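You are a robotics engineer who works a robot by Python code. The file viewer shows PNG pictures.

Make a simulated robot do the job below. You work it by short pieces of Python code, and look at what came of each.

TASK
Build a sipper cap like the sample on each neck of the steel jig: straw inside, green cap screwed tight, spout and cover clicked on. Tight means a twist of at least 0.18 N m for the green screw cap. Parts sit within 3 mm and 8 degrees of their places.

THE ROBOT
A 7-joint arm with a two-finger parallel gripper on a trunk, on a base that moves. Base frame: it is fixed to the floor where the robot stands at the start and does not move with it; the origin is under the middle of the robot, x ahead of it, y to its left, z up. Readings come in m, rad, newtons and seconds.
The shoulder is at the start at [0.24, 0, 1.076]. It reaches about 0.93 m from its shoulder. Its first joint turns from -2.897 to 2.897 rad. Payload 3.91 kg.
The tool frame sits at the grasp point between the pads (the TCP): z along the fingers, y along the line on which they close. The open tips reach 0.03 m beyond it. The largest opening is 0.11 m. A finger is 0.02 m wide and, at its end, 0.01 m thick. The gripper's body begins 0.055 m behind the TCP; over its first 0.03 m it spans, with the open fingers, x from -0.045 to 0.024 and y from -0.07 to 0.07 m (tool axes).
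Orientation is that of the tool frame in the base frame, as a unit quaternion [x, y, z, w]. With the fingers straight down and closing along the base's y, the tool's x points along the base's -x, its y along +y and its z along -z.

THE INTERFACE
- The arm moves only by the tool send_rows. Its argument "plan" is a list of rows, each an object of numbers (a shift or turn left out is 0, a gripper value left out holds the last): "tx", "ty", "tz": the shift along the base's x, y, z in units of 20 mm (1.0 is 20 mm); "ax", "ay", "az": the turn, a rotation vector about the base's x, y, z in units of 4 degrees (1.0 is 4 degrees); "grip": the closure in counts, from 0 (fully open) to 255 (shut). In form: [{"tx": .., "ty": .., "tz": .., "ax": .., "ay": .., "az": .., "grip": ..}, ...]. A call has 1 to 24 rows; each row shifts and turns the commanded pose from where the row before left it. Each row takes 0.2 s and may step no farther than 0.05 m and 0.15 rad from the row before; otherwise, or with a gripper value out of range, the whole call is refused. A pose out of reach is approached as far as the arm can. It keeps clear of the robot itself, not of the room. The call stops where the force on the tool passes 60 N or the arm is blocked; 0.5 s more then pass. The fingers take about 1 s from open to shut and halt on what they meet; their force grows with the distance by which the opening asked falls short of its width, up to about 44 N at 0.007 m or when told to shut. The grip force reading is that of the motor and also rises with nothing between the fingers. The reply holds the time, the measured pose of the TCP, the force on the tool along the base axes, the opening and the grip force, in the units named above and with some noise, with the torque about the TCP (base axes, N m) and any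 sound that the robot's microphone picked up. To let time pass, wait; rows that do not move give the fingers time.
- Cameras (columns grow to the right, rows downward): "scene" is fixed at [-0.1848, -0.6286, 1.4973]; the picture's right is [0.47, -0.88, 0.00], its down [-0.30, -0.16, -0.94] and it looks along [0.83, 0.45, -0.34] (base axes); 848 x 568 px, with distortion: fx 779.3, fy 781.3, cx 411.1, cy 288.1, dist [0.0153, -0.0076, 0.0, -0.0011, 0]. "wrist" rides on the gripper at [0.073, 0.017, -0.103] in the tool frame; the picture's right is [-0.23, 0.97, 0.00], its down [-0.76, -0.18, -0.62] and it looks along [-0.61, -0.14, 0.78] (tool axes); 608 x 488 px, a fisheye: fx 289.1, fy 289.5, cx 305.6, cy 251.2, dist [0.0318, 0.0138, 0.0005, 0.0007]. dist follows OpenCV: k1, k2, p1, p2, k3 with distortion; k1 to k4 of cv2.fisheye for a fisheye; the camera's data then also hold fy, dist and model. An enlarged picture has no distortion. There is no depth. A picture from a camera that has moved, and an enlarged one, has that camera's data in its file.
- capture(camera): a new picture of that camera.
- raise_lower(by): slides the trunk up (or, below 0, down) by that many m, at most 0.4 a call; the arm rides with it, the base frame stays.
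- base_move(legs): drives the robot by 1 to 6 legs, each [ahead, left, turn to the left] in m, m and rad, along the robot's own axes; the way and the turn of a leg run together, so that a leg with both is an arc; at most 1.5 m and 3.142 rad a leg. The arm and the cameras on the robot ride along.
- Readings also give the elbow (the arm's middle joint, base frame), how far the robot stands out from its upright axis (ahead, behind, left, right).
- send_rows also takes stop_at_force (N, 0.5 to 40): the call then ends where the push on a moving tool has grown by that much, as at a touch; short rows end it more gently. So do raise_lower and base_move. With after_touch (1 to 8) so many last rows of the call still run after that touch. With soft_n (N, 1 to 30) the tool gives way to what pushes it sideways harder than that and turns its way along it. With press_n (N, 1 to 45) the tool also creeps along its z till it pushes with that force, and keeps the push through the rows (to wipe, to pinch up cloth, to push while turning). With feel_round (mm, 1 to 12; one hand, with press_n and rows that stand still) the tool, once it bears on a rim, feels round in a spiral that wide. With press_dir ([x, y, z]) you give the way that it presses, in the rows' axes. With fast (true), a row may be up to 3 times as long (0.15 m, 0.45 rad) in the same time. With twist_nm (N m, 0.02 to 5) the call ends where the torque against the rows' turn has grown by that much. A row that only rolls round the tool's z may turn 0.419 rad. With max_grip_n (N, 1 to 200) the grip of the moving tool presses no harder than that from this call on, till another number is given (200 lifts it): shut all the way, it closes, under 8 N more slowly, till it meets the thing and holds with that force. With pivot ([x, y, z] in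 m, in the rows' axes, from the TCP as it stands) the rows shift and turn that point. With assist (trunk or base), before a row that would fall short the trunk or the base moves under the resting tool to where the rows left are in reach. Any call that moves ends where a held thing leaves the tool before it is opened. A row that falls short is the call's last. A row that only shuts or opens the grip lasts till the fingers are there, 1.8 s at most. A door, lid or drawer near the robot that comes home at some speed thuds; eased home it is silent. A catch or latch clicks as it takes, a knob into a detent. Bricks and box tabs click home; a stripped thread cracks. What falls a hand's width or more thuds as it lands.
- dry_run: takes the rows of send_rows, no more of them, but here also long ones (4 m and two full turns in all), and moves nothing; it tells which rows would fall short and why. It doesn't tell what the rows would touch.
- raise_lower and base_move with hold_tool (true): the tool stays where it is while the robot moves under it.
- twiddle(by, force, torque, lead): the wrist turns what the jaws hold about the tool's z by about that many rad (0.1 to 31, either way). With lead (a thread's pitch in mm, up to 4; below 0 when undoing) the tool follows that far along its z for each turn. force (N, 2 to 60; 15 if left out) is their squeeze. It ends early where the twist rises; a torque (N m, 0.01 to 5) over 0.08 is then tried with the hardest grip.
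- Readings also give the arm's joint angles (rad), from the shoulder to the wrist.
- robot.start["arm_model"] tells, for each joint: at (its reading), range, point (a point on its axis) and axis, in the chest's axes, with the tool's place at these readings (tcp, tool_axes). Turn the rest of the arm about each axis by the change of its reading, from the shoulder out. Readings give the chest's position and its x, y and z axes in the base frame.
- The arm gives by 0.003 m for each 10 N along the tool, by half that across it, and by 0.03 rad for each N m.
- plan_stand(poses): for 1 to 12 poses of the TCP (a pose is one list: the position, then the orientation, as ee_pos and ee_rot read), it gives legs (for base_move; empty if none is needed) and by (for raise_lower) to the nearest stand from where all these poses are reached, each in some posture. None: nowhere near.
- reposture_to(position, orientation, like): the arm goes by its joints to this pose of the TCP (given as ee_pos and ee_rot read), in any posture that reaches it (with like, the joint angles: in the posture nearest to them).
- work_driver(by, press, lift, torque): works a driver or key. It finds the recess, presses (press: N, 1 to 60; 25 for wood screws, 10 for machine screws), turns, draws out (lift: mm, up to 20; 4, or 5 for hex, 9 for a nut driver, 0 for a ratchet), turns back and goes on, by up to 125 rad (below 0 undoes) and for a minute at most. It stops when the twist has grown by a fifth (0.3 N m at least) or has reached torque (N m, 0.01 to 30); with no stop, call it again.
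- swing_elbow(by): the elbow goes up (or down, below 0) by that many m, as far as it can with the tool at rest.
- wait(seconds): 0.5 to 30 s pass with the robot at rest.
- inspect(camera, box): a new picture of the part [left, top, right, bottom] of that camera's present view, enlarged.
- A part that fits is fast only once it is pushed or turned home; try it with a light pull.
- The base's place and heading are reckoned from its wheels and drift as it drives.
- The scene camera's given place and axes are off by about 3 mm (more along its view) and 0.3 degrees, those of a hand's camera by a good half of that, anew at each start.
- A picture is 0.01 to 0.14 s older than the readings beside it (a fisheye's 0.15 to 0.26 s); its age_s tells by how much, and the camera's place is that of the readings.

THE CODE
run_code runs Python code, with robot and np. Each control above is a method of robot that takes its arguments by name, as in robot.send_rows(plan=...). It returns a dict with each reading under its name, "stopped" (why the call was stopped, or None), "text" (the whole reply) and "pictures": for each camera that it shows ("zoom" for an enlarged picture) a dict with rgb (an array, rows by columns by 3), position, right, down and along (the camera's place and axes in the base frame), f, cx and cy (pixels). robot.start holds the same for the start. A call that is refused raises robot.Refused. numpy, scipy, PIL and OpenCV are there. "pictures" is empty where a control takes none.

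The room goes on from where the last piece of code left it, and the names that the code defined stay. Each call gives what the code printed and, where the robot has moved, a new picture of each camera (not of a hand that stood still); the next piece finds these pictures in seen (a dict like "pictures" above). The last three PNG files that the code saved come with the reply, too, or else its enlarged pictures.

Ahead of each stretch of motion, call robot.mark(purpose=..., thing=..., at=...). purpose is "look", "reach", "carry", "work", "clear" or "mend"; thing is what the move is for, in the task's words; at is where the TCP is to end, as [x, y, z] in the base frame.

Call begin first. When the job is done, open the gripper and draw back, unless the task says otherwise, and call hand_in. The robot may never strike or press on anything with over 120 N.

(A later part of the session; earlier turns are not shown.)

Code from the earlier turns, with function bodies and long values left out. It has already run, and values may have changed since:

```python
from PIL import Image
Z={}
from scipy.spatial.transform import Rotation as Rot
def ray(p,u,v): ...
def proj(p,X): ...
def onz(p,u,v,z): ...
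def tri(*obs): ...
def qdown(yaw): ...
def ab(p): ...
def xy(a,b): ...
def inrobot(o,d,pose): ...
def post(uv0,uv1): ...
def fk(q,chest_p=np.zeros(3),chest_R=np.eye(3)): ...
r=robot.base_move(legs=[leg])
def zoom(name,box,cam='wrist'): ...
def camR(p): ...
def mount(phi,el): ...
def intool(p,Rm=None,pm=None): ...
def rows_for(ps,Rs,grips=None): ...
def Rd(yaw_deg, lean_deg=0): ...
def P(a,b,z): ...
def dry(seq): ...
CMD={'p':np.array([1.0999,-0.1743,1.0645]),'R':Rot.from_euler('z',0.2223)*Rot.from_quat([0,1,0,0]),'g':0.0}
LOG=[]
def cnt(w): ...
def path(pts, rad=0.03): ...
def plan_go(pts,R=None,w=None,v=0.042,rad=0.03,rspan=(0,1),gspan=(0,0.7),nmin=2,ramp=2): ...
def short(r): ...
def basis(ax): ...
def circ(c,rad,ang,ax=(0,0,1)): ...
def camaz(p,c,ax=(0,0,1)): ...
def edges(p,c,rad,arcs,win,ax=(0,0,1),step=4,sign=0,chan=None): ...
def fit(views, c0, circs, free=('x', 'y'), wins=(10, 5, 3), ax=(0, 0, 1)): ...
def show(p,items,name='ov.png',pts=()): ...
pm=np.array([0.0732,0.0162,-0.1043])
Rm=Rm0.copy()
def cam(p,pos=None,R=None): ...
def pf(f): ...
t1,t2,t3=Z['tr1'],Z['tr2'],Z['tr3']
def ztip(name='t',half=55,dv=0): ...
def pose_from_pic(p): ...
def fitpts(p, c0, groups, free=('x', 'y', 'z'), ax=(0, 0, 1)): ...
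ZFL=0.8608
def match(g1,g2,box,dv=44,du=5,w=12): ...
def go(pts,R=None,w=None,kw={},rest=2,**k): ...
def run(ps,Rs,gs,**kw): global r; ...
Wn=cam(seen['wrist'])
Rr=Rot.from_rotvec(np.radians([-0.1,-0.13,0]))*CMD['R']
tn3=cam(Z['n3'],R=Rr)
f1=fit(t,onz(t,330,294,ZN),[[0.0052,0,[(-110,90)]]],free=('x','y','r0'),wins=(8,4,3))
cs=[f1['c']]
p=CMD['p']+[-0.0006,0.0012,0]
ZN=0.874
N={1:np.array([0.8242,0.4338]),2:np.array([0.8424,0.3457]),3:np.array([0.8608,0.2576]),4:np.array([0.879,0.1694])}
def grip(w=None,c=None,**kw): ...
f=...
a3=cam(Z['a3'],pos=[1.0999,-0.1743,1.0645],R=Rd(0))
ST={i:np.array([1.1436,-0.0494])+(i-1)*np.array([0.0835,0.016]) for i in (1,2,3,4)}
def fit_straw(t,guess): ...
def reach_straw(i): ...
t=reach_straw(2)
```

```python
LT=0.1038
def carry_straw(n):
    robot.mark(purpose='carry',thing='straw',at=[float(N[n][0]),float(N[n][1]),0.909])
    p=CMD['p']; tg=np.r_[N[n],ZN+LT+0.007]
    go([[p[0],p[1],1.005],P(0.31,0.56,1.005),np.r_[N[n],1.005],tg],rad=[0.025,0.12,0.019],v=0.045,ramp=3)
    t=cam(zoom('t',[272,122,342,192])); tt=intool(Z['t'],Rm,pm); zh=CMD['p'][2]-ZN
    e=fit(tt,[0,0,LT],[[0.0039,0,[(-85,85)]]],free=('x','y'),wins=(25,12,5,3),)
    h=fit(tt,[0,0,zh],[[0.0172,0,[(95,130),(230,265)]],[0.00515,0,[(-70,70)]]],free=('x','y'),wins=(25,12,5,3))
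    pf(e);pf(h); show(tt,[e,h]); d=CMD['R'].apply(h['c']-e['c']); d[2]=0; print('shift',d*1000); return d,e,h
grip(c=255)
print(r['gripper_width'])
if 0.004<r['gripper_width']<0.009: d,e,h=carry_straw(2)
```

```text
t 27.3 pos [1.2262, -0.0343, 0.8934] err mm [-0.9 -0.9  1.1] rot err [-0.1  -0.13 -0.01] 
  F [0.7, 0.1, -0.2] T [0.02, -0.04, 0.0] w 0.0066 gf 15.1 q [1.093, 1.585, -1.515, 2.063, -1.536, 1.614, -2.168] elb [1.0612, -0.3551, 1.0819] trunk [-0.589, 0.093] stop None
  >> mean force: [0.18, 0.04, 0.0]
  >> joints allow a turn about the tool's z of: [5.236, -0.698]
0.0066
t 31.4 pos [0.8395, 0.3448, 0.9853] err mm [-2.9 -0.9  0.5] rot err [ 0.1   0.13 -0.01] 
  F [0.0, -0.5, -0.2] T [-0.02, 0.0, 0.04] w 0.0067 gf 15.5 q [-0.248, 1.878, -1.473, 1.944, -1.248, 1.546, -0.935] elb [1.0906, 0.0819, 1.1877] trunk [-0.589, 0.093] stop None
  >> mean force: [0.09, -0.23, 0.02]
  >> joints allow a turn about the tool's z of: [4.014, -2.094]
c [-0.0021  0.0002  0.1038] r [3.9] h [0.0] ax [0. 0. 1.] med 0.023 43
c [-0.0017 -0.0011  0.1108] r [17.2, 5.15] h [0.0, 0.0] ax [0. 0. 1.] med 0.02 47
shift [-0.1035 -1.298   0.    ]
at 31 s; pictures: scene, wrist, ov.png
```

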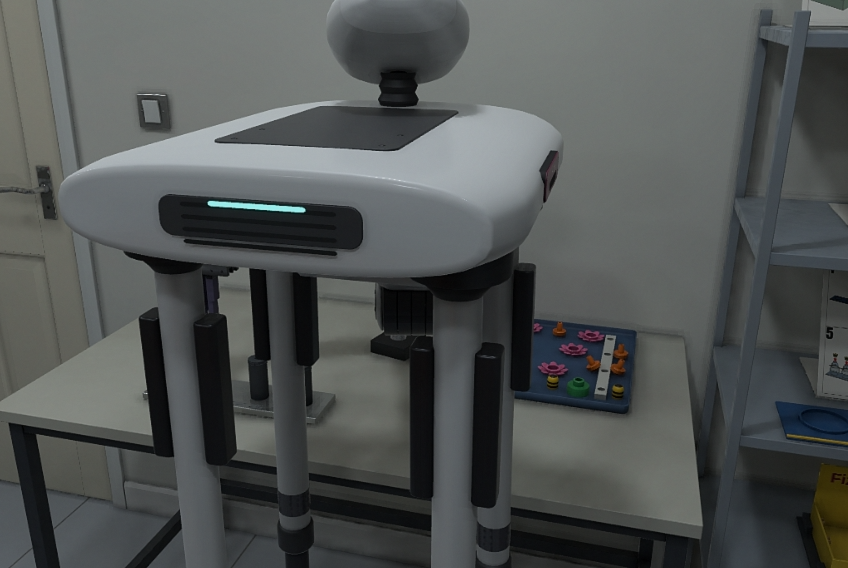

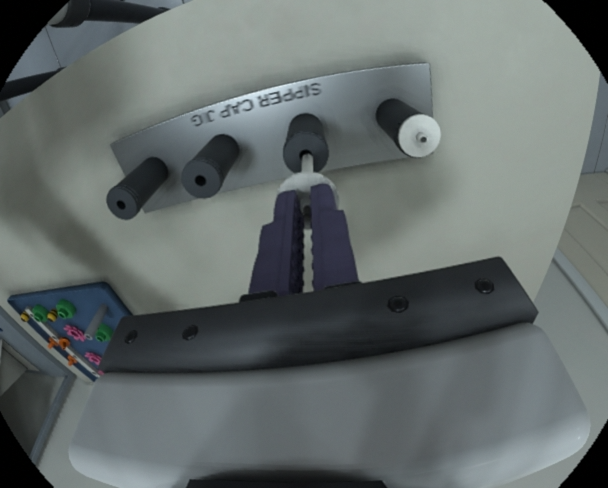

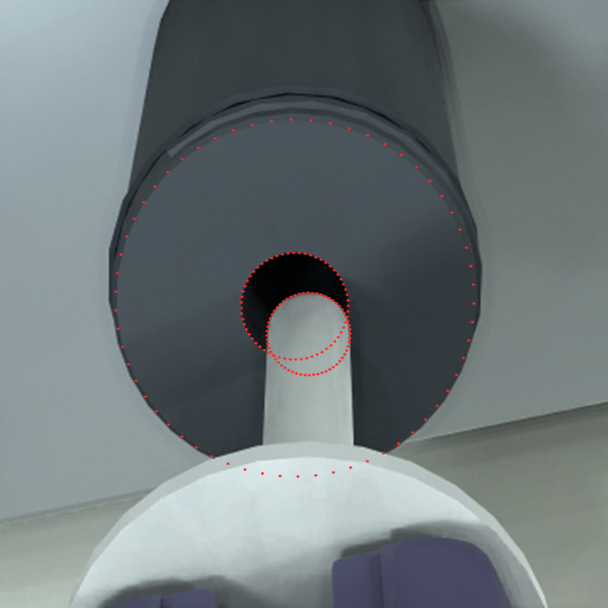

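```python
def insert_straw(n,d):
    p=CMD['p']+d; zend=ZN+0.0347
    zs=[p[2]-0.001,p[2]-0.003,p[2]-0.0055,p[2]-0.008,p[2]-0.011]
    zs+=list(np.linspace(zs[-1],zend,14)[1:])
    ps=[CMD['p']]+[np.r_[p[:2],z] for z in zs]
    run(ps,[CMD['R']]*len(ps),None,stop_at_force=3)
    if CMD['p'][2]<zend+0.002:
        robot.mark(purpose='clear',thing='straw',at=[float(p[0]),float(p[1]),0.95])
        grip(0.02); return True
    return False
ok=insert_straw(2,d+np.array([0.0003,0,0]))
t=ztip()
if ok: t=reach_straw(3)
```

```text
t 35.4 pos [0.8423, 0.3416, 0.9084] err mm [-0.3 -2.8 -0.3] rot err [ 0.11  0.01 -0.01] 
  F [0.3, -0.2, -0.5] T [-0.04, 0.0, 0.0] w 0.0067 gf 15.1 q [-0.253, 1.792, -1.609, 1.997, -1.384, 1.445, -0.906] elb [1.0982, 0.0909, 1.1524] trunk [-0.589, 0.093] stop None
  >> joints allow a turn about the tool's z of: [4.014, -2.094]
t 36.2 pos [0.8422, 0.3416, 0.9085] err mm [-0.4 -2.8 -0.2] rot err [ 0.11  0.01 -0.01] 
  F [-0.2, -0.7, -0.4] T [0.0, 0.0, 0.03] w 0.0201 gf 0.0 q [-0.253, 1.792, -1.609, 1.997, -1.384, 1.445, -0.906] elb [1.0982, 0.0909, 1.1524] trunk [-0.589, 0.093] stop None
  >> mean force: [0.11, 0.26, 0.06]
  >> joints allow a turn about the tool's z of: [4.014, -2.094]
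t 40.5 pos [1.3098, -0.0197, 0.8918] err mm [-0.8 -2.3 -0.5] rot err [ 0.11  0.01 -0.01] 
  F [0.6, 0.6, -0.2] T [0.0, -0.02, 0.04] w 0.0201 gf 0.1 q [0.935, 1.559, -1.51, 1.752, -1.571, 1.634, -2.323] elb [1.0968, -0.3112, 1.0761] trunk [-0.589, 0.093] stop None
  >> mean force: [-0.03, -0.01, -0.03]
  >> joints allow a turn about the tool's z of: [5.236, -0.524]
at 41 s; pictures: scene, wrist, 086_zoom.png, 088_zoom.png
```

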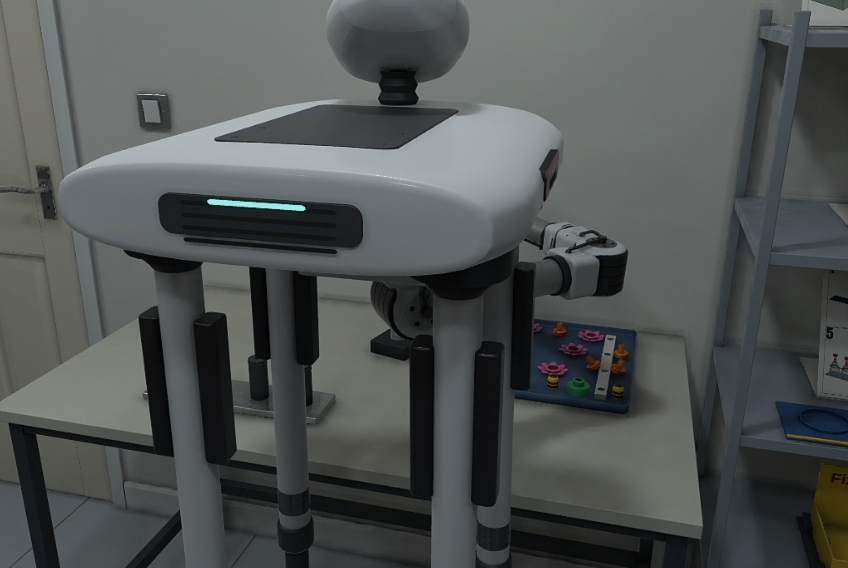

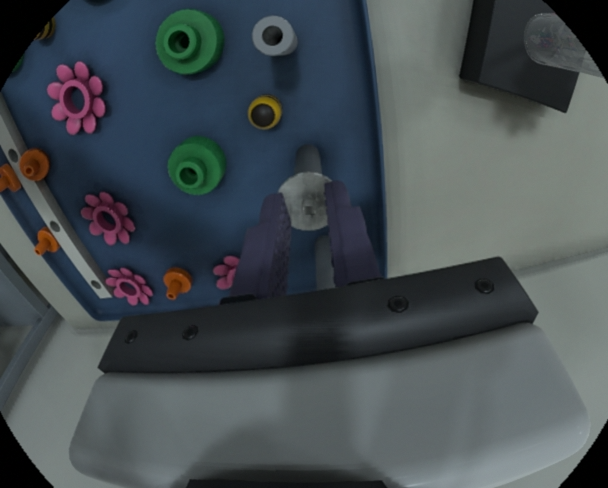

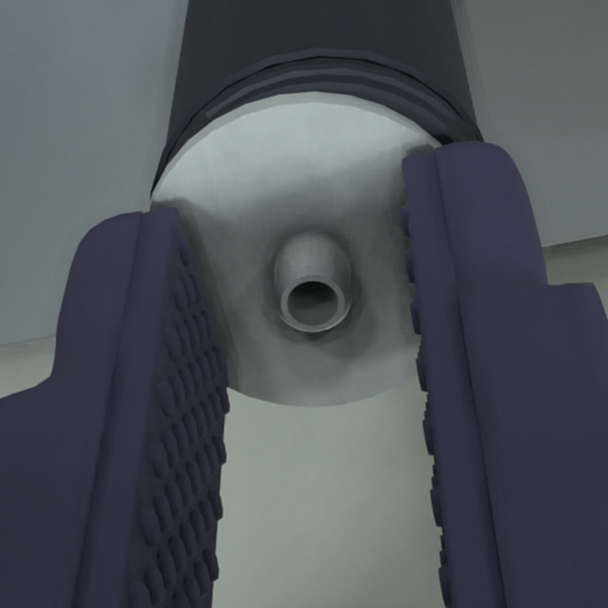

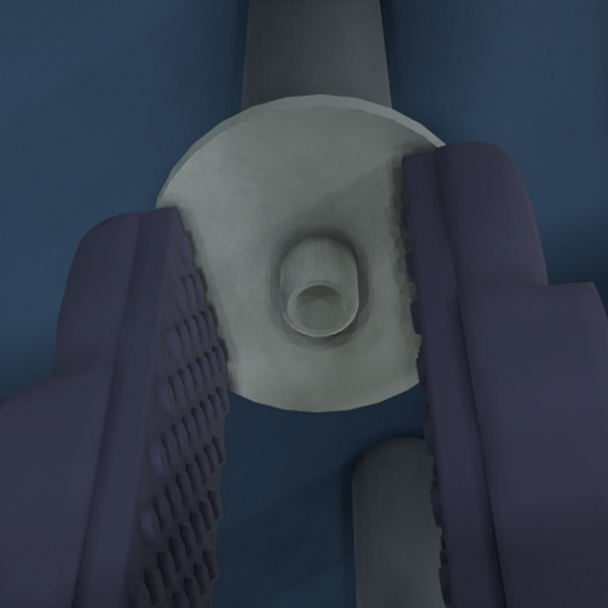

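```python
V={}
def keep(name,box): V[name]=cam(zoom(name,box)); return V[name]
V['full3']=cam(seen['wrist'])
keep('k_caps',[150,0,300,200]); keep('k_sp',[0,140,80,270]); keep('k_fl',[40,55,150,250]); keep('k_back',[95,245,255,320])
for k in ('k_caps','k_sp','k_back'): Image.fromarray(np.clip(V[k]['rgb']*1.4,0,255).astype(np.uint8)).save(k+'.png')
grip(c=255)
if 0.004<r['gripper_width']<0.009: d,e,h=carry_straw(3)
```

```text
t 41.9 pos [1.3098, -0.0197, 0.8917] err mm [-0.8 -2.3 -0.6] rot err [ 0.11  0.01 -0.01] 
  F [-0.1, 0.8, 0.3] T [0.0, -0.04, 0.0] w 0.006 gf 32.6 q [0.935, 1.559, -1.51, 1.752, -1.571, 1.632, -2.323] elb [1.0968, -0.3112, 1.0761] trunk [-0.589, 0.093] stop None
  >> mean force: [-0.05, -0.06, -0.01]
  >> joints allow a turn about the tool's z of: [5.236, -0.524]
t 46.0 pos [0.8603, 0.2568, 0.9832] err mm [-0.5 -0.8 -1.6] rot err [ 0.    0.   -0.01] 
  F [-0.2, 0.6, 0.3] T [0.02, 0.03, -0.02] w 0.006 gf 32.9 q [-0.019, 1.852, -1.368, 2.225, -1.227, 1.553, -0.869] elb [1.1302, 0.015, 1.1831] trunk [-0.589, 0.093] stop None
  >> mean force: [0.31, -0.32, -0.36]
  >> joints allow a turn about the tool's z of: [4.014, -2.094]
c [-0.0018 -0.0002  0.1038] r [3.9] h [0.0] ax [0. 0. 1.] med 0.023 43
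c [-0.0004 -0.0006  0.1108] r [17.2, 5.15] h [0.0, 0.0] ax [0. 0. 1.] med 0.014 43
shift [-1.2469 -0.7187  0.    ]
at 46 s; pictures: scene, wrist, k_sp.png, k_back.png, ov.png
```

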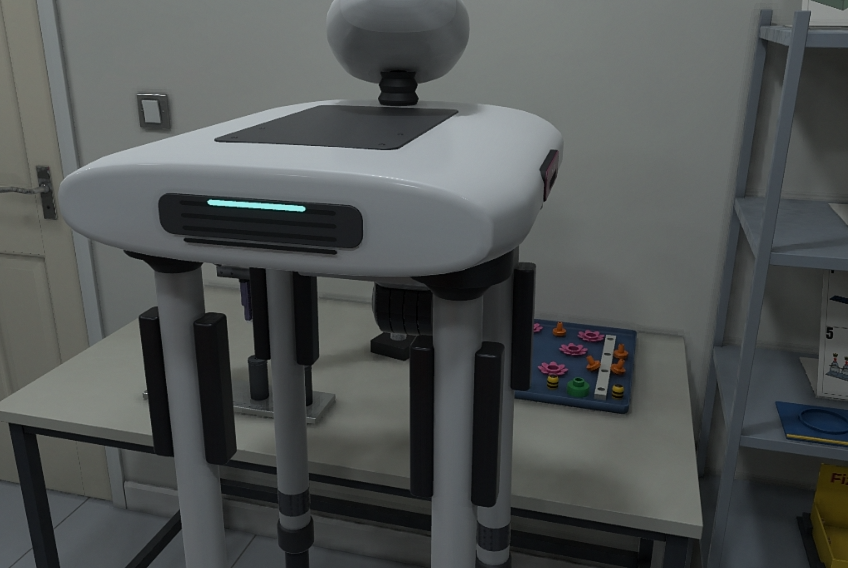

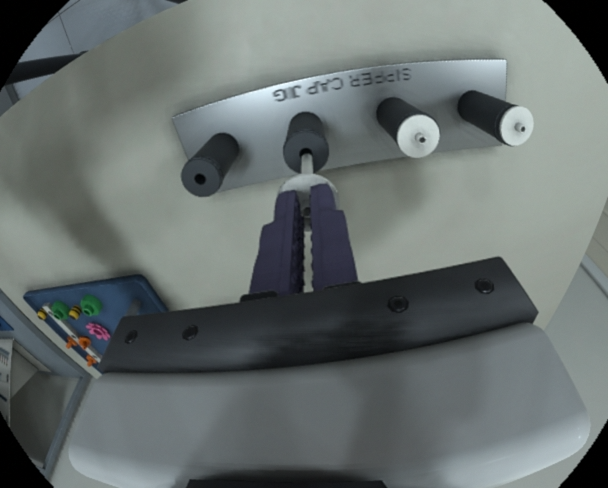

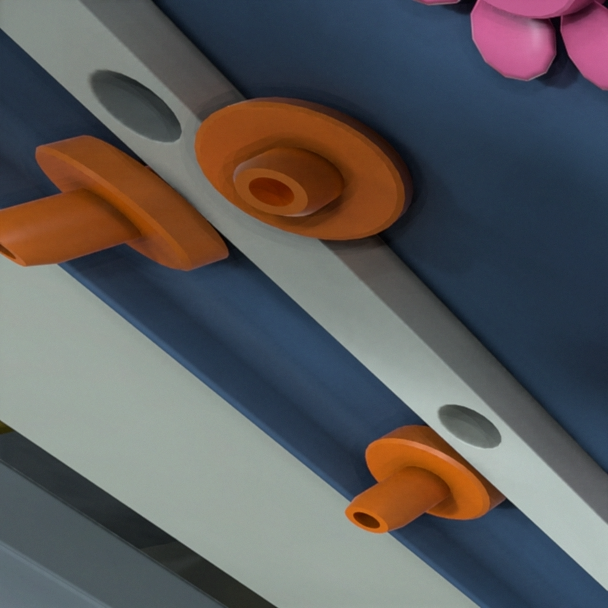

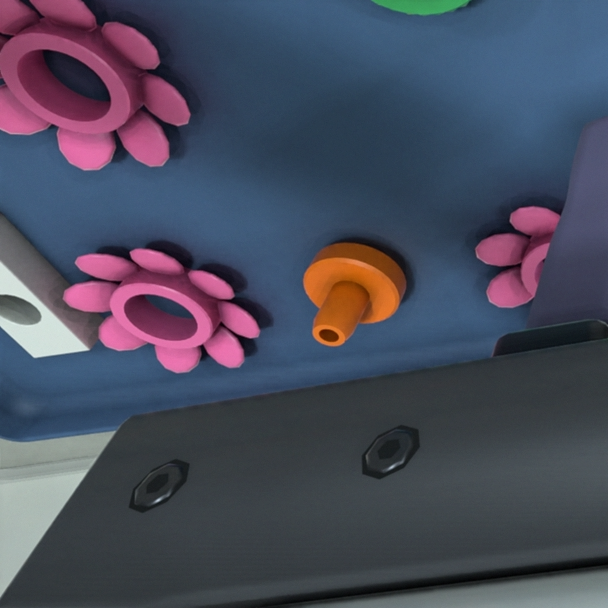

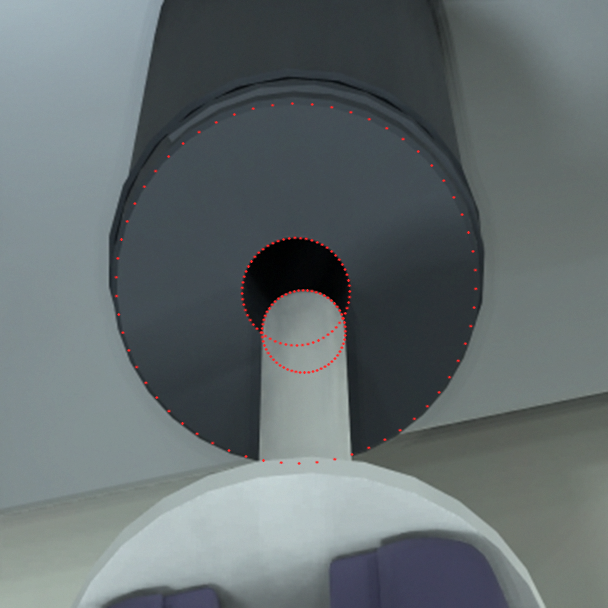

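```python
NM={1:np.array([0.8242,0.4338]),2:np.array([0.8424,0.3457])+Rd(0).apply([-0.0017,-0.0011,0])[:2]}
NM[3]=(CMD['p']+CMD['R'].apply(h['c']))[:2]; print(NM)
ok=insert_straw(3,d+np.array([0.0003,0,0]))
t=ztip()
if ok: t=reach_straw(4)
```

```text
{1: array([0.8242, 0.4338]), 2: array([0.8443, 0.345 ]), 3: array([0.8613, 0.2571])}
t 50.0 pos [0.8588, 0.2556, 0.9086] err mm [-1.1 -1.3 -0.1] rot err [-0.01  0.11 -0.01] 
  F [0.4, -0.1, -0.1] T [0.01, 0.01, 0.01] w 0.006 gf 32.8 q [-0.04, 1.775, -1.55, 2.278, -1.401, 1.452, -0.831] elb [1.1348, 0.0218, 1.1499] trunk [-0.589, 0.093] stop None
  >> joints allow a turn about the tool's z of: [3.84, -2.094]
t 50.8 pos [0.8587, 0.2556, 0.9086] err mm [-1.2 -1.3 -0.1] rot err [-0.01  0.11 -0.01] 
  F [0.1, 0.7, 0.7] T [0.01, -0.03, 0.0] w 0.02 gf 0.0 q [-0.04, 1.775, -1.55, 2.278, -1.401, 1.452, -0.831] elb [1.1348, 0.0218, 1.1499] trunk [-0.589, 0.093] stop None
  >> mean force: [0.02, -0.34, 0.04]
  >> joints allow a turn about the tool's z of: [3.84, -2.094]
t 55.1 pos [1.3927, -0.0034, 0.8931] err mm [-1.4 -2.   0.8] rot err [-0.01  0.11 -0.01] 
  F [0.1, 0.2, 0.3] T [-0.02, -0.02, 0.01] w 0.02 gf 0.0 q [0.747, 1.59, -1.527, 1.382, -1.557, 1.618, -2.505] elb [1.1312, -0.2542, 1.0795] trunk [-0.589, 0.093] stop None
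  >> mean force: [0.16, -0.15, -0.6]
  >> joints allow a turn about the tool's z of: [5.411, -0.349]
at 55 s; pictures: scene, wrist, 100_zoom.png, 102_zoom.png
```

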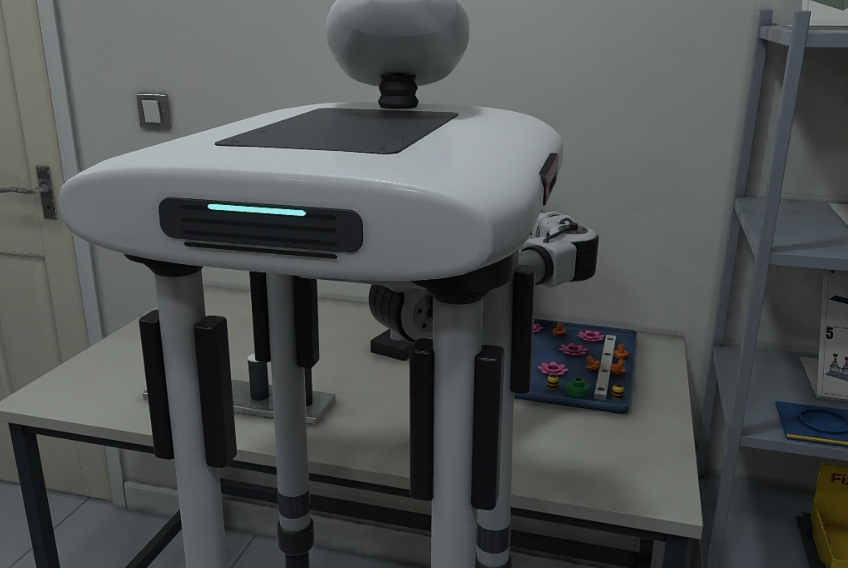

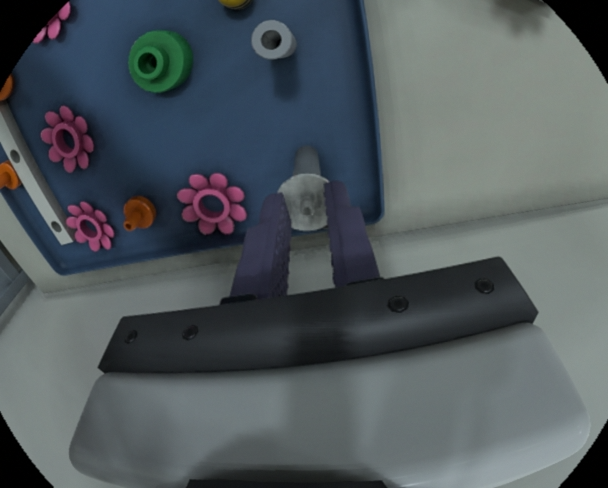

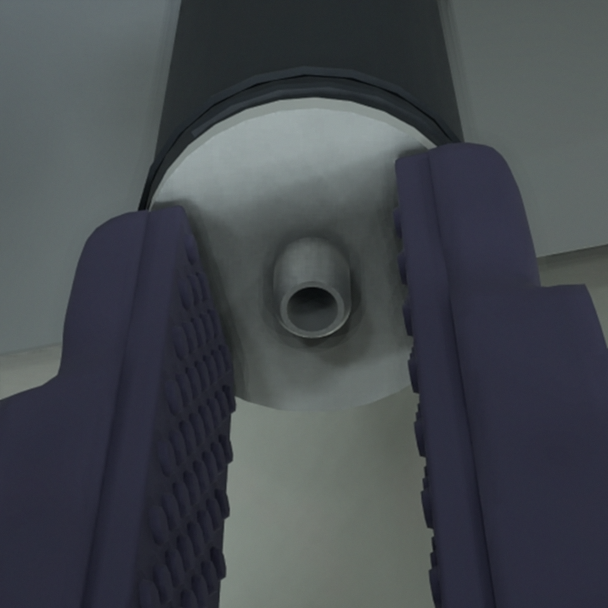

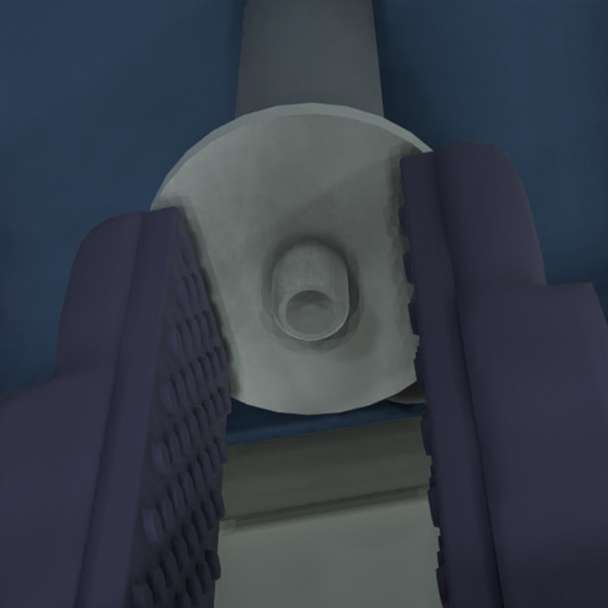

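```python
ZTRAY=0.7848; ZTAB=0.7815
for uv in [(222,520),(428,487)]: print('table back edge',ab(onz(t,*uv,ZTAB)))
print('tray rim',ab(onz(t,300,432,ZTAB+0.018)),'here',ab(CMD['p']))
V['full4']=cam(seen['wrist']); V['st4']=t
keep('m_fl4',[170,165,255,245]); keep('m_sp1',[55,185,170,265]); keep('m_fl2',[0,95,105,200])
for k in ('m_fl4','m_sp1'): Image.fromarray(np.clip(V[k]['rgb']*1.4,0,255).astype(np.uint8)).save(k+'.png')
grip(c=255)
if 0.004<r['gripper_width']<0.009: d,e,h=carry_straw(4)
```

```text
table back edge [0.7395 0.3778 0.7815]
table back edge [0.7406 0.4152 0.7815]
tray rim [0.7116 0.3988 0.7995] here [0.6497 0.4143 0.8923]
t 57.0 pos [1.3928, -0.0033, 0.8932] err mm [-1.3 -1.9  0.9] rot err [-0.01  0.11 -0.01] 
  F [0.0, 0.3, 0.1] T [0.02, 0.0, 0.0] w 0.0063 gf 15.2 q [0.747, 1.592, -1.527, 1.382, -1.557, 1.618, -2.505] elb [1.1312, -0.2542, 1.0795] trunk [-0.589, 0.093] stop None
  >> mean force: [0.08, -0.06, 0.11]
  >> joints allow a turn about the tool's z of: [5.411, -0.349]
t 61.2 pos [0.8808, 0.167, 0.9862] err mm [ 1.8 -2.4  1.4] rot err [-0.01  0.11 -0.01] 
  F [-0.1, 0.6, 0.0] T [-0.01, 0.01, 0.0] w 0.0063 gf 15.9 q [0.248, 1.848, -1.251, 2.468, -1.15, 1.545, -0.881] elb [1.1477, -0.0789, 1.1831] trunk [-0.589, 0.093] stop None
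  >> mean force: [-0.31, 0.0, -0.41]
  >> joints allow a turn about the tool's z of: [4.014, -2.269]
c [-0.0018 -0.0006  0.1038] r [3.9] h [0.0] ax [0. 0. 1.] med 0.023 43
c [0.0016 0.0006 0.1108] r [17.2, 5.15] h [0.0, 0.0] ax [0. 0. 1.] med 0.019 46
shift [-3.567   0.3886  0.    ]
at 61 s; pictures: scene, wrist, m_fl4.png, m_sp1.png, ov.png
```

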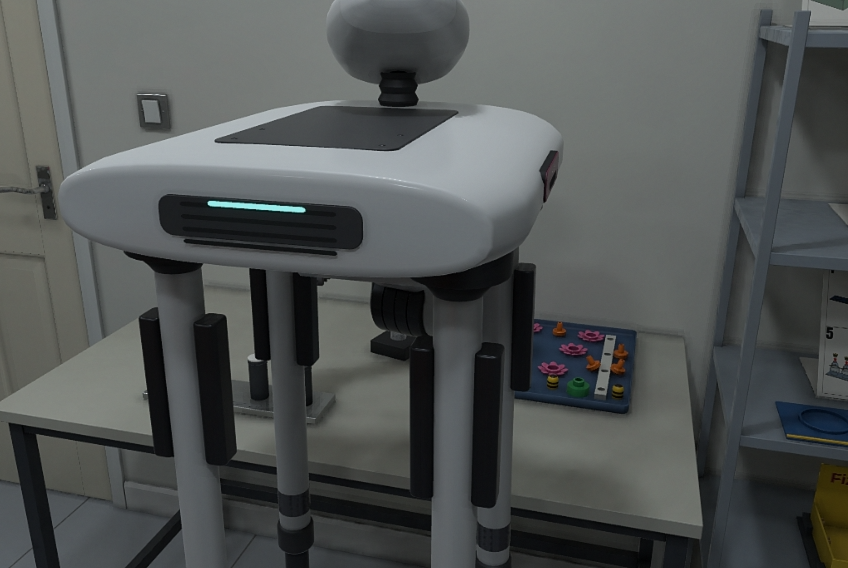

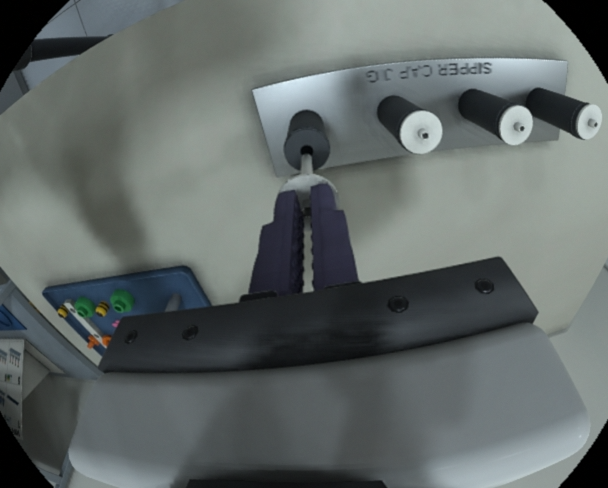

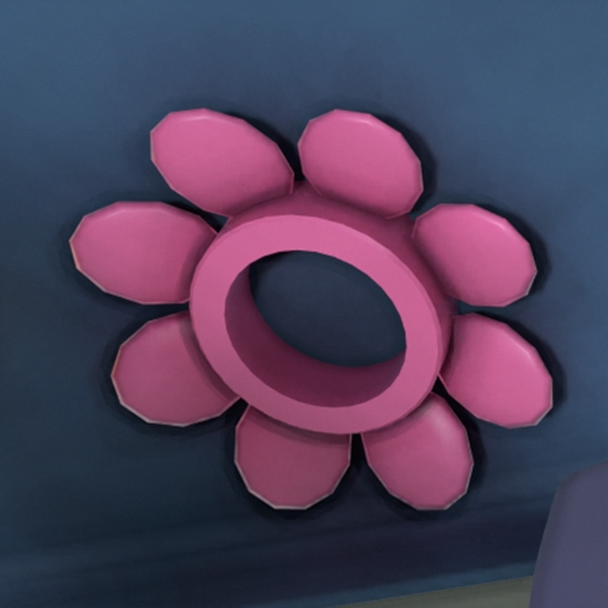

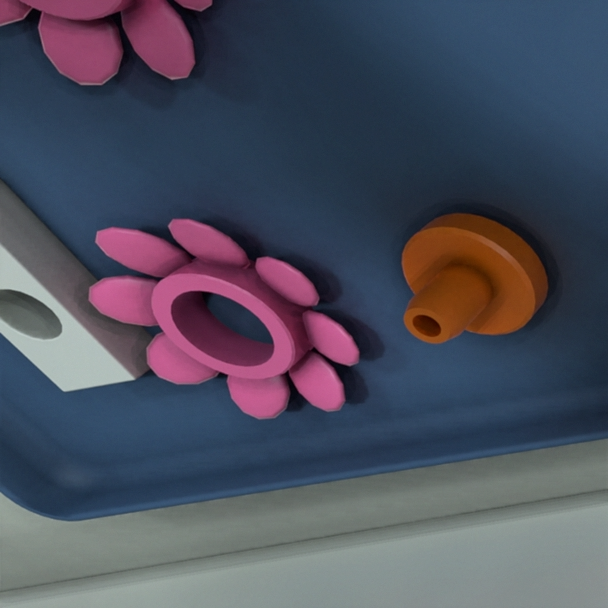

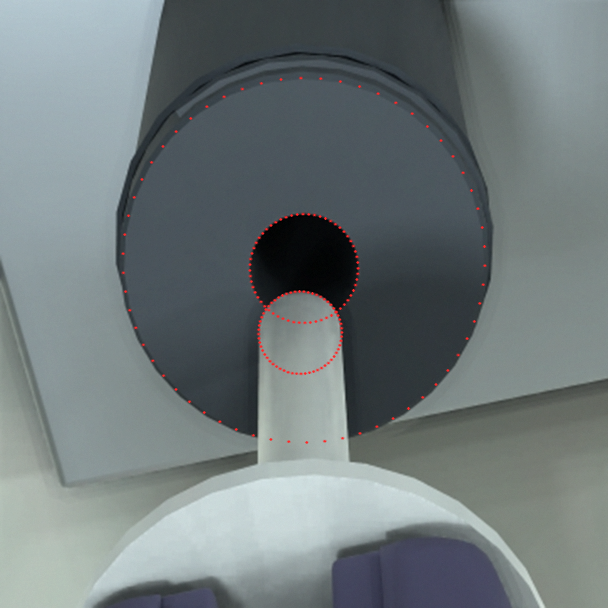

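```python
NM[4]=(CMD['p']+CMD['R'].apply(h['c']))[:2]
ok=insert_straw(4,d+np.array([0.0003,0,0]))
t=ztip()
zoom('thr',[385,110,475,200])
print([(L['t'],list(L['pictures'].keys())) for L in LOG])
ZCAP=ZTRAY+0.0276
CAPM=[[0.00705,0,[(0,360)]],[0.0215,-0.0276,[(-75,75)]],[0.0211,-0.012,[(110,250)]]]
k=V['k_caps']; f3=V['full3']
CP={}
for n,uv in [(2,(179,42)),(3,(188,175))]:
    f=fit(k,onz(f3,*uv,ZCAP),CAPM,free=('x','y'),wins=(10,5,3)); pf(f); CP[n]=f['c'][:2]
```

```text
t 65.7 pos [0.8757, 0.1687, 0.9093] err mm [-0.  -1.1 -0. ] rot err [ 0.    0.   -0.01] 
  F [0.7, -0.3, 0.9] T [0.01, -0.02, 0.0] w 0.0063 gf 16.0 q [0.204, 1.791, -1.494, 2.529, -1.381, 1.435, -0.82] elb [1.1506, -0.0616, 1.1587] trunk [-0.59, 0.092] stop stopped in row 18: the force on the tool changed by as much as was asked; the commanded pose now lies on the row's line, as far along as the tool got
  >> joints allow a turn about the tool's z of: [3.84, -2.094]
  >> stopped in row 18: the force on the tool changed by as much as was asked; the commanded pose now lies on the row's line, as far along as the tool got
t 66.5 pos [0.875, 0.1685, 0.9106] err mm [-0.7 -1.3  1.3] rot err [ 0.    0.   -0.01] 
  F [0.2, 0.1, -0.7] T [-0.05, -0.02, -0.03] w 0.0203 gf 0.1 q [0.202, 1.792, -1.491, 2.527, -1.377, 1.435, -0.82] elb [1.1523, -0.0608, 1.1565] trunk [-0.59, 0.092] stop None
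  >> mean force: [0.83, 0.0, 0.29]
  >> joints allow a turn about the tool's z of: [3.84, -2.094]
[(6.5, []), (7.6, []), (9.6, []), (14.0, []), (14.9, []), (16.1, []), (17.0, []), (18.8, []), (20.3, []), (21.1, []), (25.4, []), (27.3, []), (31.4, []), (35.4, []), (36.2, []), (40.5, []), (41.9, []), (46.0, []), (50.0, []), (50.8, []), (55.1, []), (57.0, []), (61.2, []), (65.7, []), (66.5, [])]
c [ 1.2216 -0.0938  0.8124] r [7.05, 21.5, 21.1] h [0.0, -27.6, -12.0] ax [0. 0. 1.] med 0.117 157
c [ 1.313  -0.1022  0.8124] r [7.05, 21.5, 21.1] h [0.0, -27.6, -12.0] ax [0. 0. 1.] med 0.097 162
at 67 s; pictures: scene, wrist, 113_zoom.png, 114_zoom.png
```

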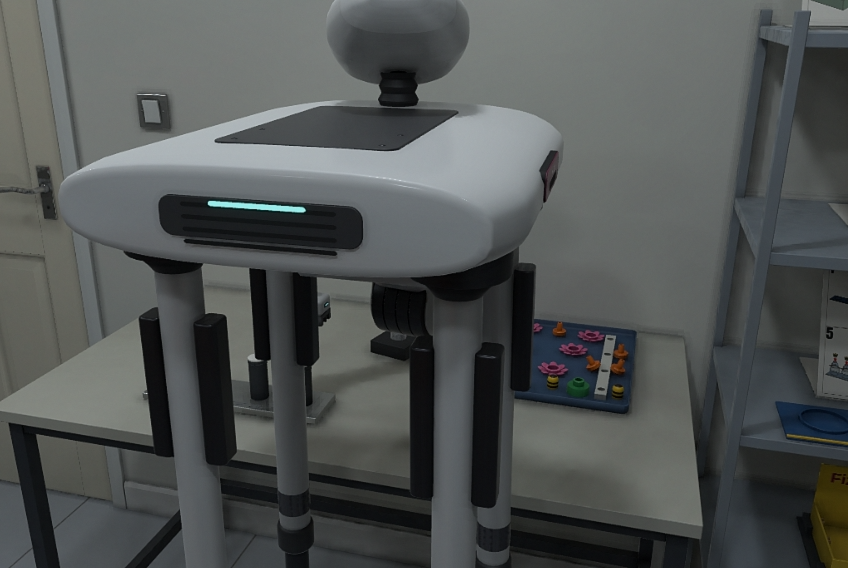

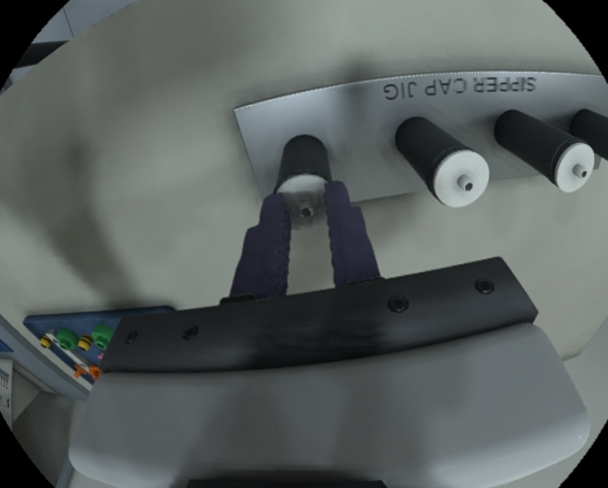

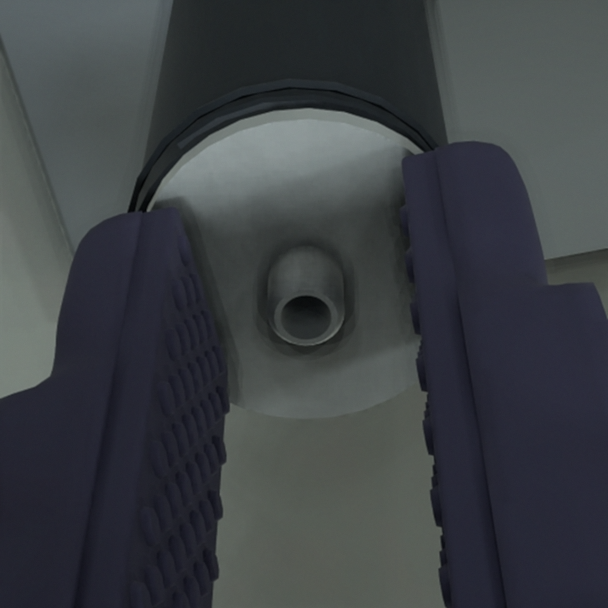

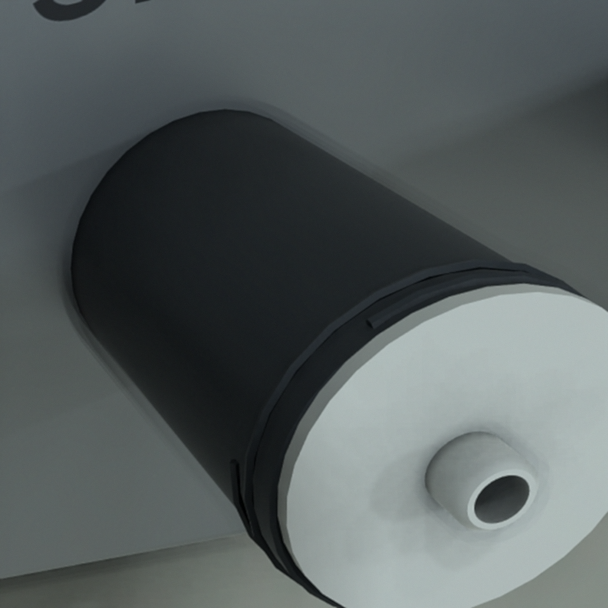

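```python
SC={}
for n,uv in [(1,(234,402)),(2,(117,279)),(3,(237,185)),(4,(606,441))]:
    f=fit(t3,onz(t3,*uv,ZCAP),[[0.00705,0,[(0,360)]]],free=('x','y'),wins=(5,3,2)); SC[n]=f['c'][:2]
print(SC,[CP[n]-SC[n] for n in (2,3)])
off=np.mean([CP[n]-SC[n] for n in (2,3)],0)
CP[1]=SC[1]+off; CP[4]=SC[4]+off; print(CP)
p0=CMD['p'];Q0=CMD['R']
_=dry([(np.r_[NM[4],0.885],Rd(0)),(np.r_[NM[4],0.885],Rd(-90)),(np.r_[NM[4],0.885],Rd(-180))])
ZCG=ZTRAY+0.0035+0.03
def reach_cap(n,yaw=0):
    tg=np.r_[CP[n],ZCG]
    robot.mark(purpose='reach',thing='green cap',at=[float(x) for x in tg])
    p=CMD['p']
    ps,Rs,gs=plan_go([[p[0],p[1],0.965],P(0.30,0.50,0.96),np.r_[CP[n],0.93],tg],Rd(yaw),w=0.06,rad=[0.03,0.12,0.06],v=0.045,ramp=3,rspan=(0.05,0.8))
    gs=[None,None,None]+gs[3:]
    run(ps+[ps[-1]]*2,Rs+[Rs[-1]]*2,gs+[None]*2,max_grip_n=30)
    return look_cap()
def look_cap(free=('x','y','z')):
    t=ztip(half=62,dv=8); tt=intool(Z['t'],Rm,pm)
    zc=CMD['p'][2]-ZCAP
    f=fit(tt,[0,0,zc],[[0.00705,0,[(0,360)]]],free=('x','y'),wins=(25,12,5,3))
    f=fit(tt,f['c'],[[0.00705,0,[(0,360)]],[0.0215,0.0276,[(-45,40)]],[0.0211,0.012,[(150,210)]]],free=free,wins=(8,5,3)); pf(f); show(tt,[f]); return f
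f=reach_cap(1)
```

```text
{1: array([ 1.148, -0.156]), 2: array([ 1.2162, -0.0893]), 3: array([ 1.3074, -0.0969]), 4: array([ 1.1767, -0.2662])} [array([ 0.0054, -0.0045]), array([ 0.0056, -0.0053])]
{2: array([ 1.2216, -0.0938]), 3: array([ 1.313 , -0.1022]), 1: array([ 1.1534, -0.1609]), 4: array([ 1.1822, -0.2711])}
every row is in reach
t 67.9 pos [0.9227, 0.1234, 0.9648] err mm [-230.7  284.3  146.5] rot err [ 0.1   0.13 -0.01] 
  F [0.2, -0.5, 0.4] T [-0.01, 0.01, -0.01] w 0.0593 gf 0.1 q [0.48, 1.778, -1.26, 2.562, -1.199, 1.559, -1.028] elb [1.1482, -0.1598, 1.1614] trunk [-0.59, 0.092] stop None
  >> out of reach, approached as far as the arm can: row 5 (row 5: joint 4 at its end (1 is at the shoulder); short by 0.044 m and 0.0 rad)
  >> joints allow a turn about the tool's z of: [4.189, -2.094]
c [-0.0008 -0.0008  0.0072] r [7.05, 21.5, 21.1] h [0.0, 27.6, 12.0] ax [0. 0. 1.] med 0.145 103
at 68 s; pictures: scene, wrist, ov.png
```

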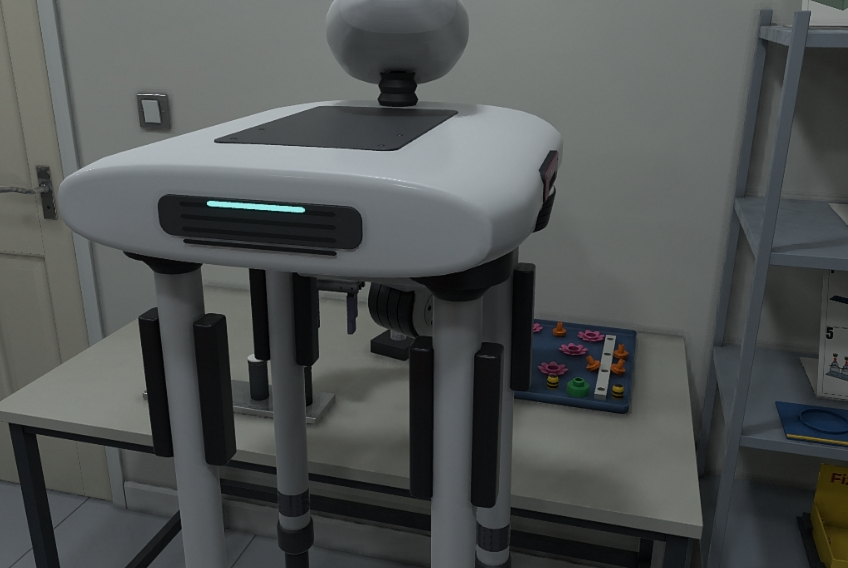

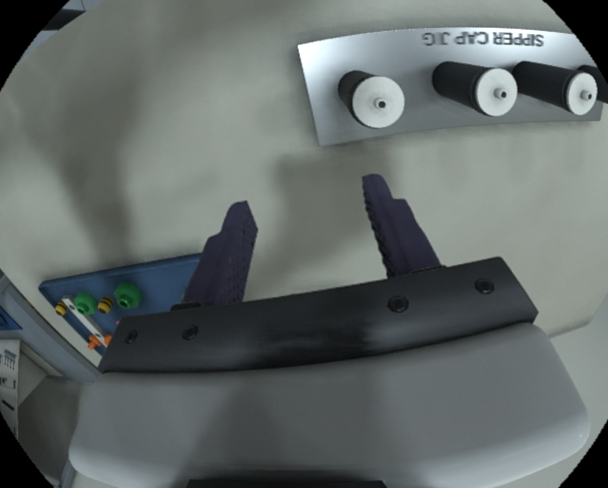

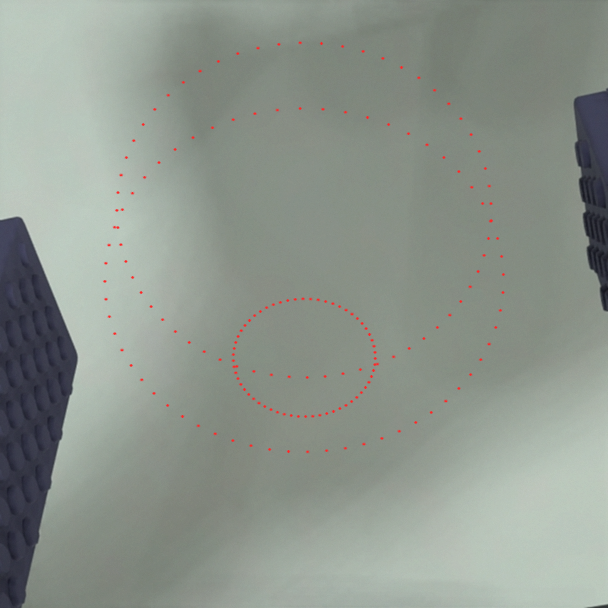

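```python
SH=np.array([0.8023,-0.1038])
CMD['p']=np.array(r['ee_pos']); CMD['R']=Rd(0)
W_=cam(seen['wrist']); zz=cam(zoom('reg',[345,60,525,135]))
for n,uv in [(4,(378,102)),(3,(497,92))]:
    f=fit(zz,onz(W_,*uv,ZN+0.002),[[0.0171,0,[(100,260)]],[0.0172,-0.002,[(-60,60)]]],free=('x','y','z'),wins=(10,5,3)); pf(f); print(f['c'][:2]-NM[n])
_path=path
def path(pts,rad=0.03,rmin=0.283):
    D=_path(pts,rad); s=np.r_[0,np.cumsum(np.linalg.norm(np.diff(D,axis=0),axis=1))]
    if s[-1]<0.05: return D
    ss=np.union1d(s,np.linspace(0,s[-1],120)); D=np.stack([np.interp(ss,s,D[:,j]) for j in range(3)],1)
    rr=np.linalg.norm(D[:,:2]-SH,axis=1); lim=min(rmin,rr[0],rr[-1])
    D[:,:2]=SH+(D[:,:2]-SH)*(np.maximum(rr,lim)/rr)[:,None]
    return D
_run=run
def run(ps,Rs,gs,check=True,**kw):
    if check and (np.linalg.norm(np.array(ps[-1])-ps[0])>0.03 or (Rs[-1]*Rs[0].inv()).magnitude()>0.1):
        st=max(1,int(np.ceil((len(ps)-1)/23))); idx=sorted(set(list(range(0,len(ps),st))+[len(ps)-1]))
        d=robot.dry_run(plan=rows_for([ps[i] for i in idx],[Rs[i] for i in idx]))
        if 'every row is in reach' not in d['text']: raise RuntimeError(d['text'])
    rr=_run(ps,Rs,gs,**kw)
    if 'out of reach' in rr['text']:
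        CMD['p']=np.array(rr['ee_pos']); raise RuntimeError('fell short')
    return rr
VIA=P(0.355,0.565,0.96)
tg=np.r_[CP[1],ZCG]
go([VIA,np.r_[CP[1],0.92],tg],rad=[0.1,0.07],v=0.045,ramp=2)
f=look_cap()
```

```text
c [0.8779 0.1704 0.8774] r [17.1, 17.2] h [0.0, -2.0] ax [0. 0. 1.] med 0.005 70
[0.0005 0.0008]
c [0.8604 0.2624 0.8709] r [17.1, 17.2] h [0.0, -2.0] ax [0. 0. 1.] med 0.103 62
[-0.0009  0.0054]
t 71.1 pos [1.1519, -0.1624, 0.8189] err mm [-1.5 -1.5  0.6] rot err [-0.35  0.08 -0.01] 
  F [-0.8, 0.7, 0.3] T [-0.01, -0.02, -0.02] w 0.0598 gf 0.3 q [1.548, 1.438, -1.672, 2.3, -1.738, 1.59, -2.382] elb [0.9222, -0.441, 1.0244] trunk [-0.59, 0.092] stop None
  >> mean force: [0.16, 0.36, -0.64]
  >> joints allow a turn about the tool's z of: [5.411, -0.524]
c [ 0.0007 -0.0009  0.0055] r [7.05, 21.5, 21.1] h [0.0, 27.6, 12.0] ax [0. 0. 1.] med 0.159 96
at 71 s; pictures: scene, wrist, ov.png
```

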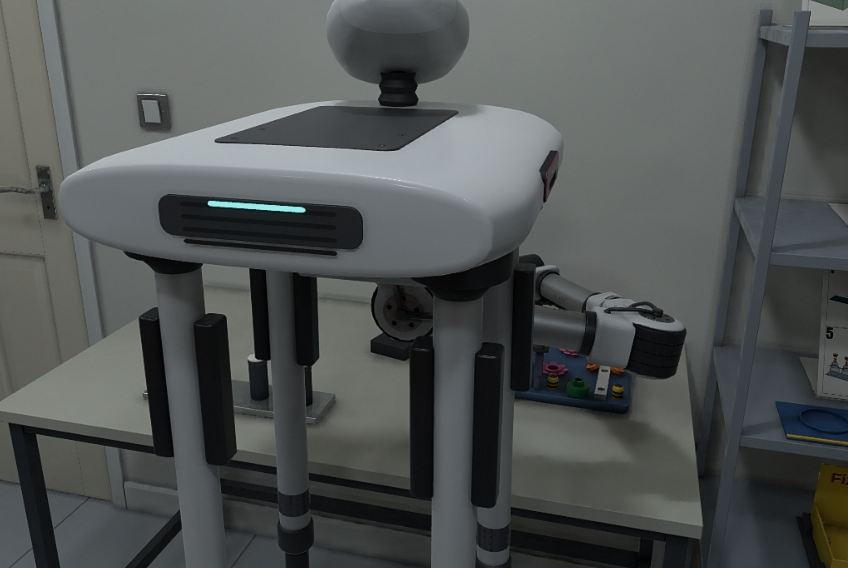

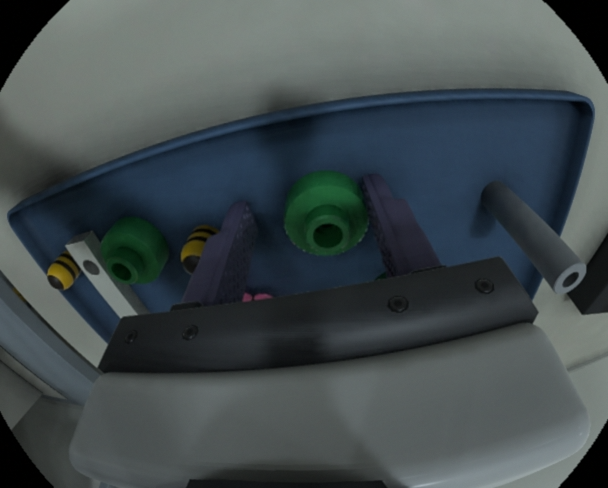

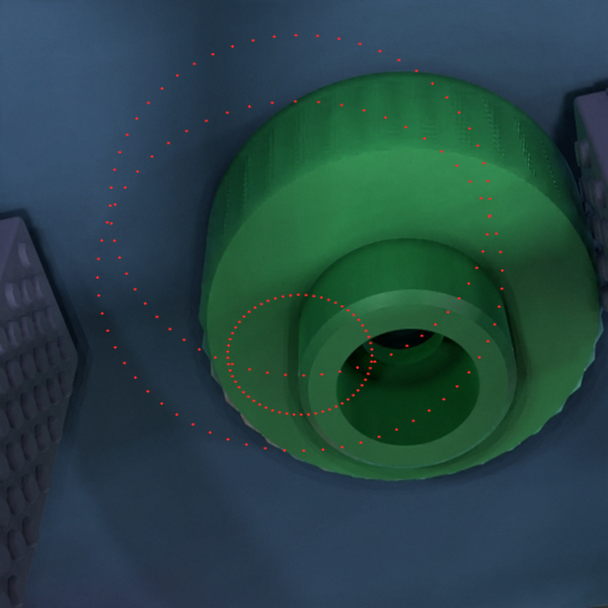

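```python
W_=cam(seen['wrist'])
print('cap4',onz(W_,121,271,ZCAP),CP[4],'cap1',onz(W_,328,235,ZCAP),CP[1],'holder',onz(W_,570,280,ZFL-0.002),ST[1])
print(seen['wrist']['position'],W_['position'],seen['wrist']['right'],W_['right'])
c=robot.capture(camera='wrist')['pictures']['wrist']; Image.fromarray(c['rgb']).save('c.png')
s=zoom('s',[500,330,640,420],'scene'); Image.fromarray(s['rgb']).save('s.png')
print(r['text'])
```

```text
cap4 [ 1.1804 -0.2714  0.8124] [ 1.1822 -0.2711] cap1 [ 1.1565 -0.1513  0.8124] [ 1.1534 -0.1609] holder [ 1.1455 -0.0499  0.8588] [ 1.1436 -0.0494]
[ 1.078  -0.1598  0.9231] [ 1.0785 -0.1613  0.9226] [ 0.0038  1.     -0.0068] [0.0065 1.     0.    ]
t: 71.1
ee_pos: [1.1519, -0.1624, 0.8189]
ee_rot: [-0.111, 0.994, -0.003, -0.001]
wrist_force: [-0.8, 0.7, 0.3]
mean force: [0.16, 0.36, -0.64]
ft_torque: [-0.01, -0.02, -0.02]
gripper_width: 0.0598
grip_force: 0.3
joint angles: [1.548, 1.438, -1.672, 2.3, -1.738, 1.59, -2.382]
elbow: [0.9222, -0.441, 1.0244]
joints allow a turn about the tool's z of: [5.411, -0.524]
trunk travel left (down, up): [-0.59, 0.092]
robot x, y, heading: [0.5717, -0.1587, 0.22]
stands out: [0.62, 0.34, 0.34, 0.427]
chest position: [0.7048, -0.1257, 1.0749]
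chest axes: [[0.975, 0.2223, 0.0], [-0.2223, 0.975, 0.0], [0.0, 0.0, 1.0]]
at 71 s; pictures: c.png, s.png
```

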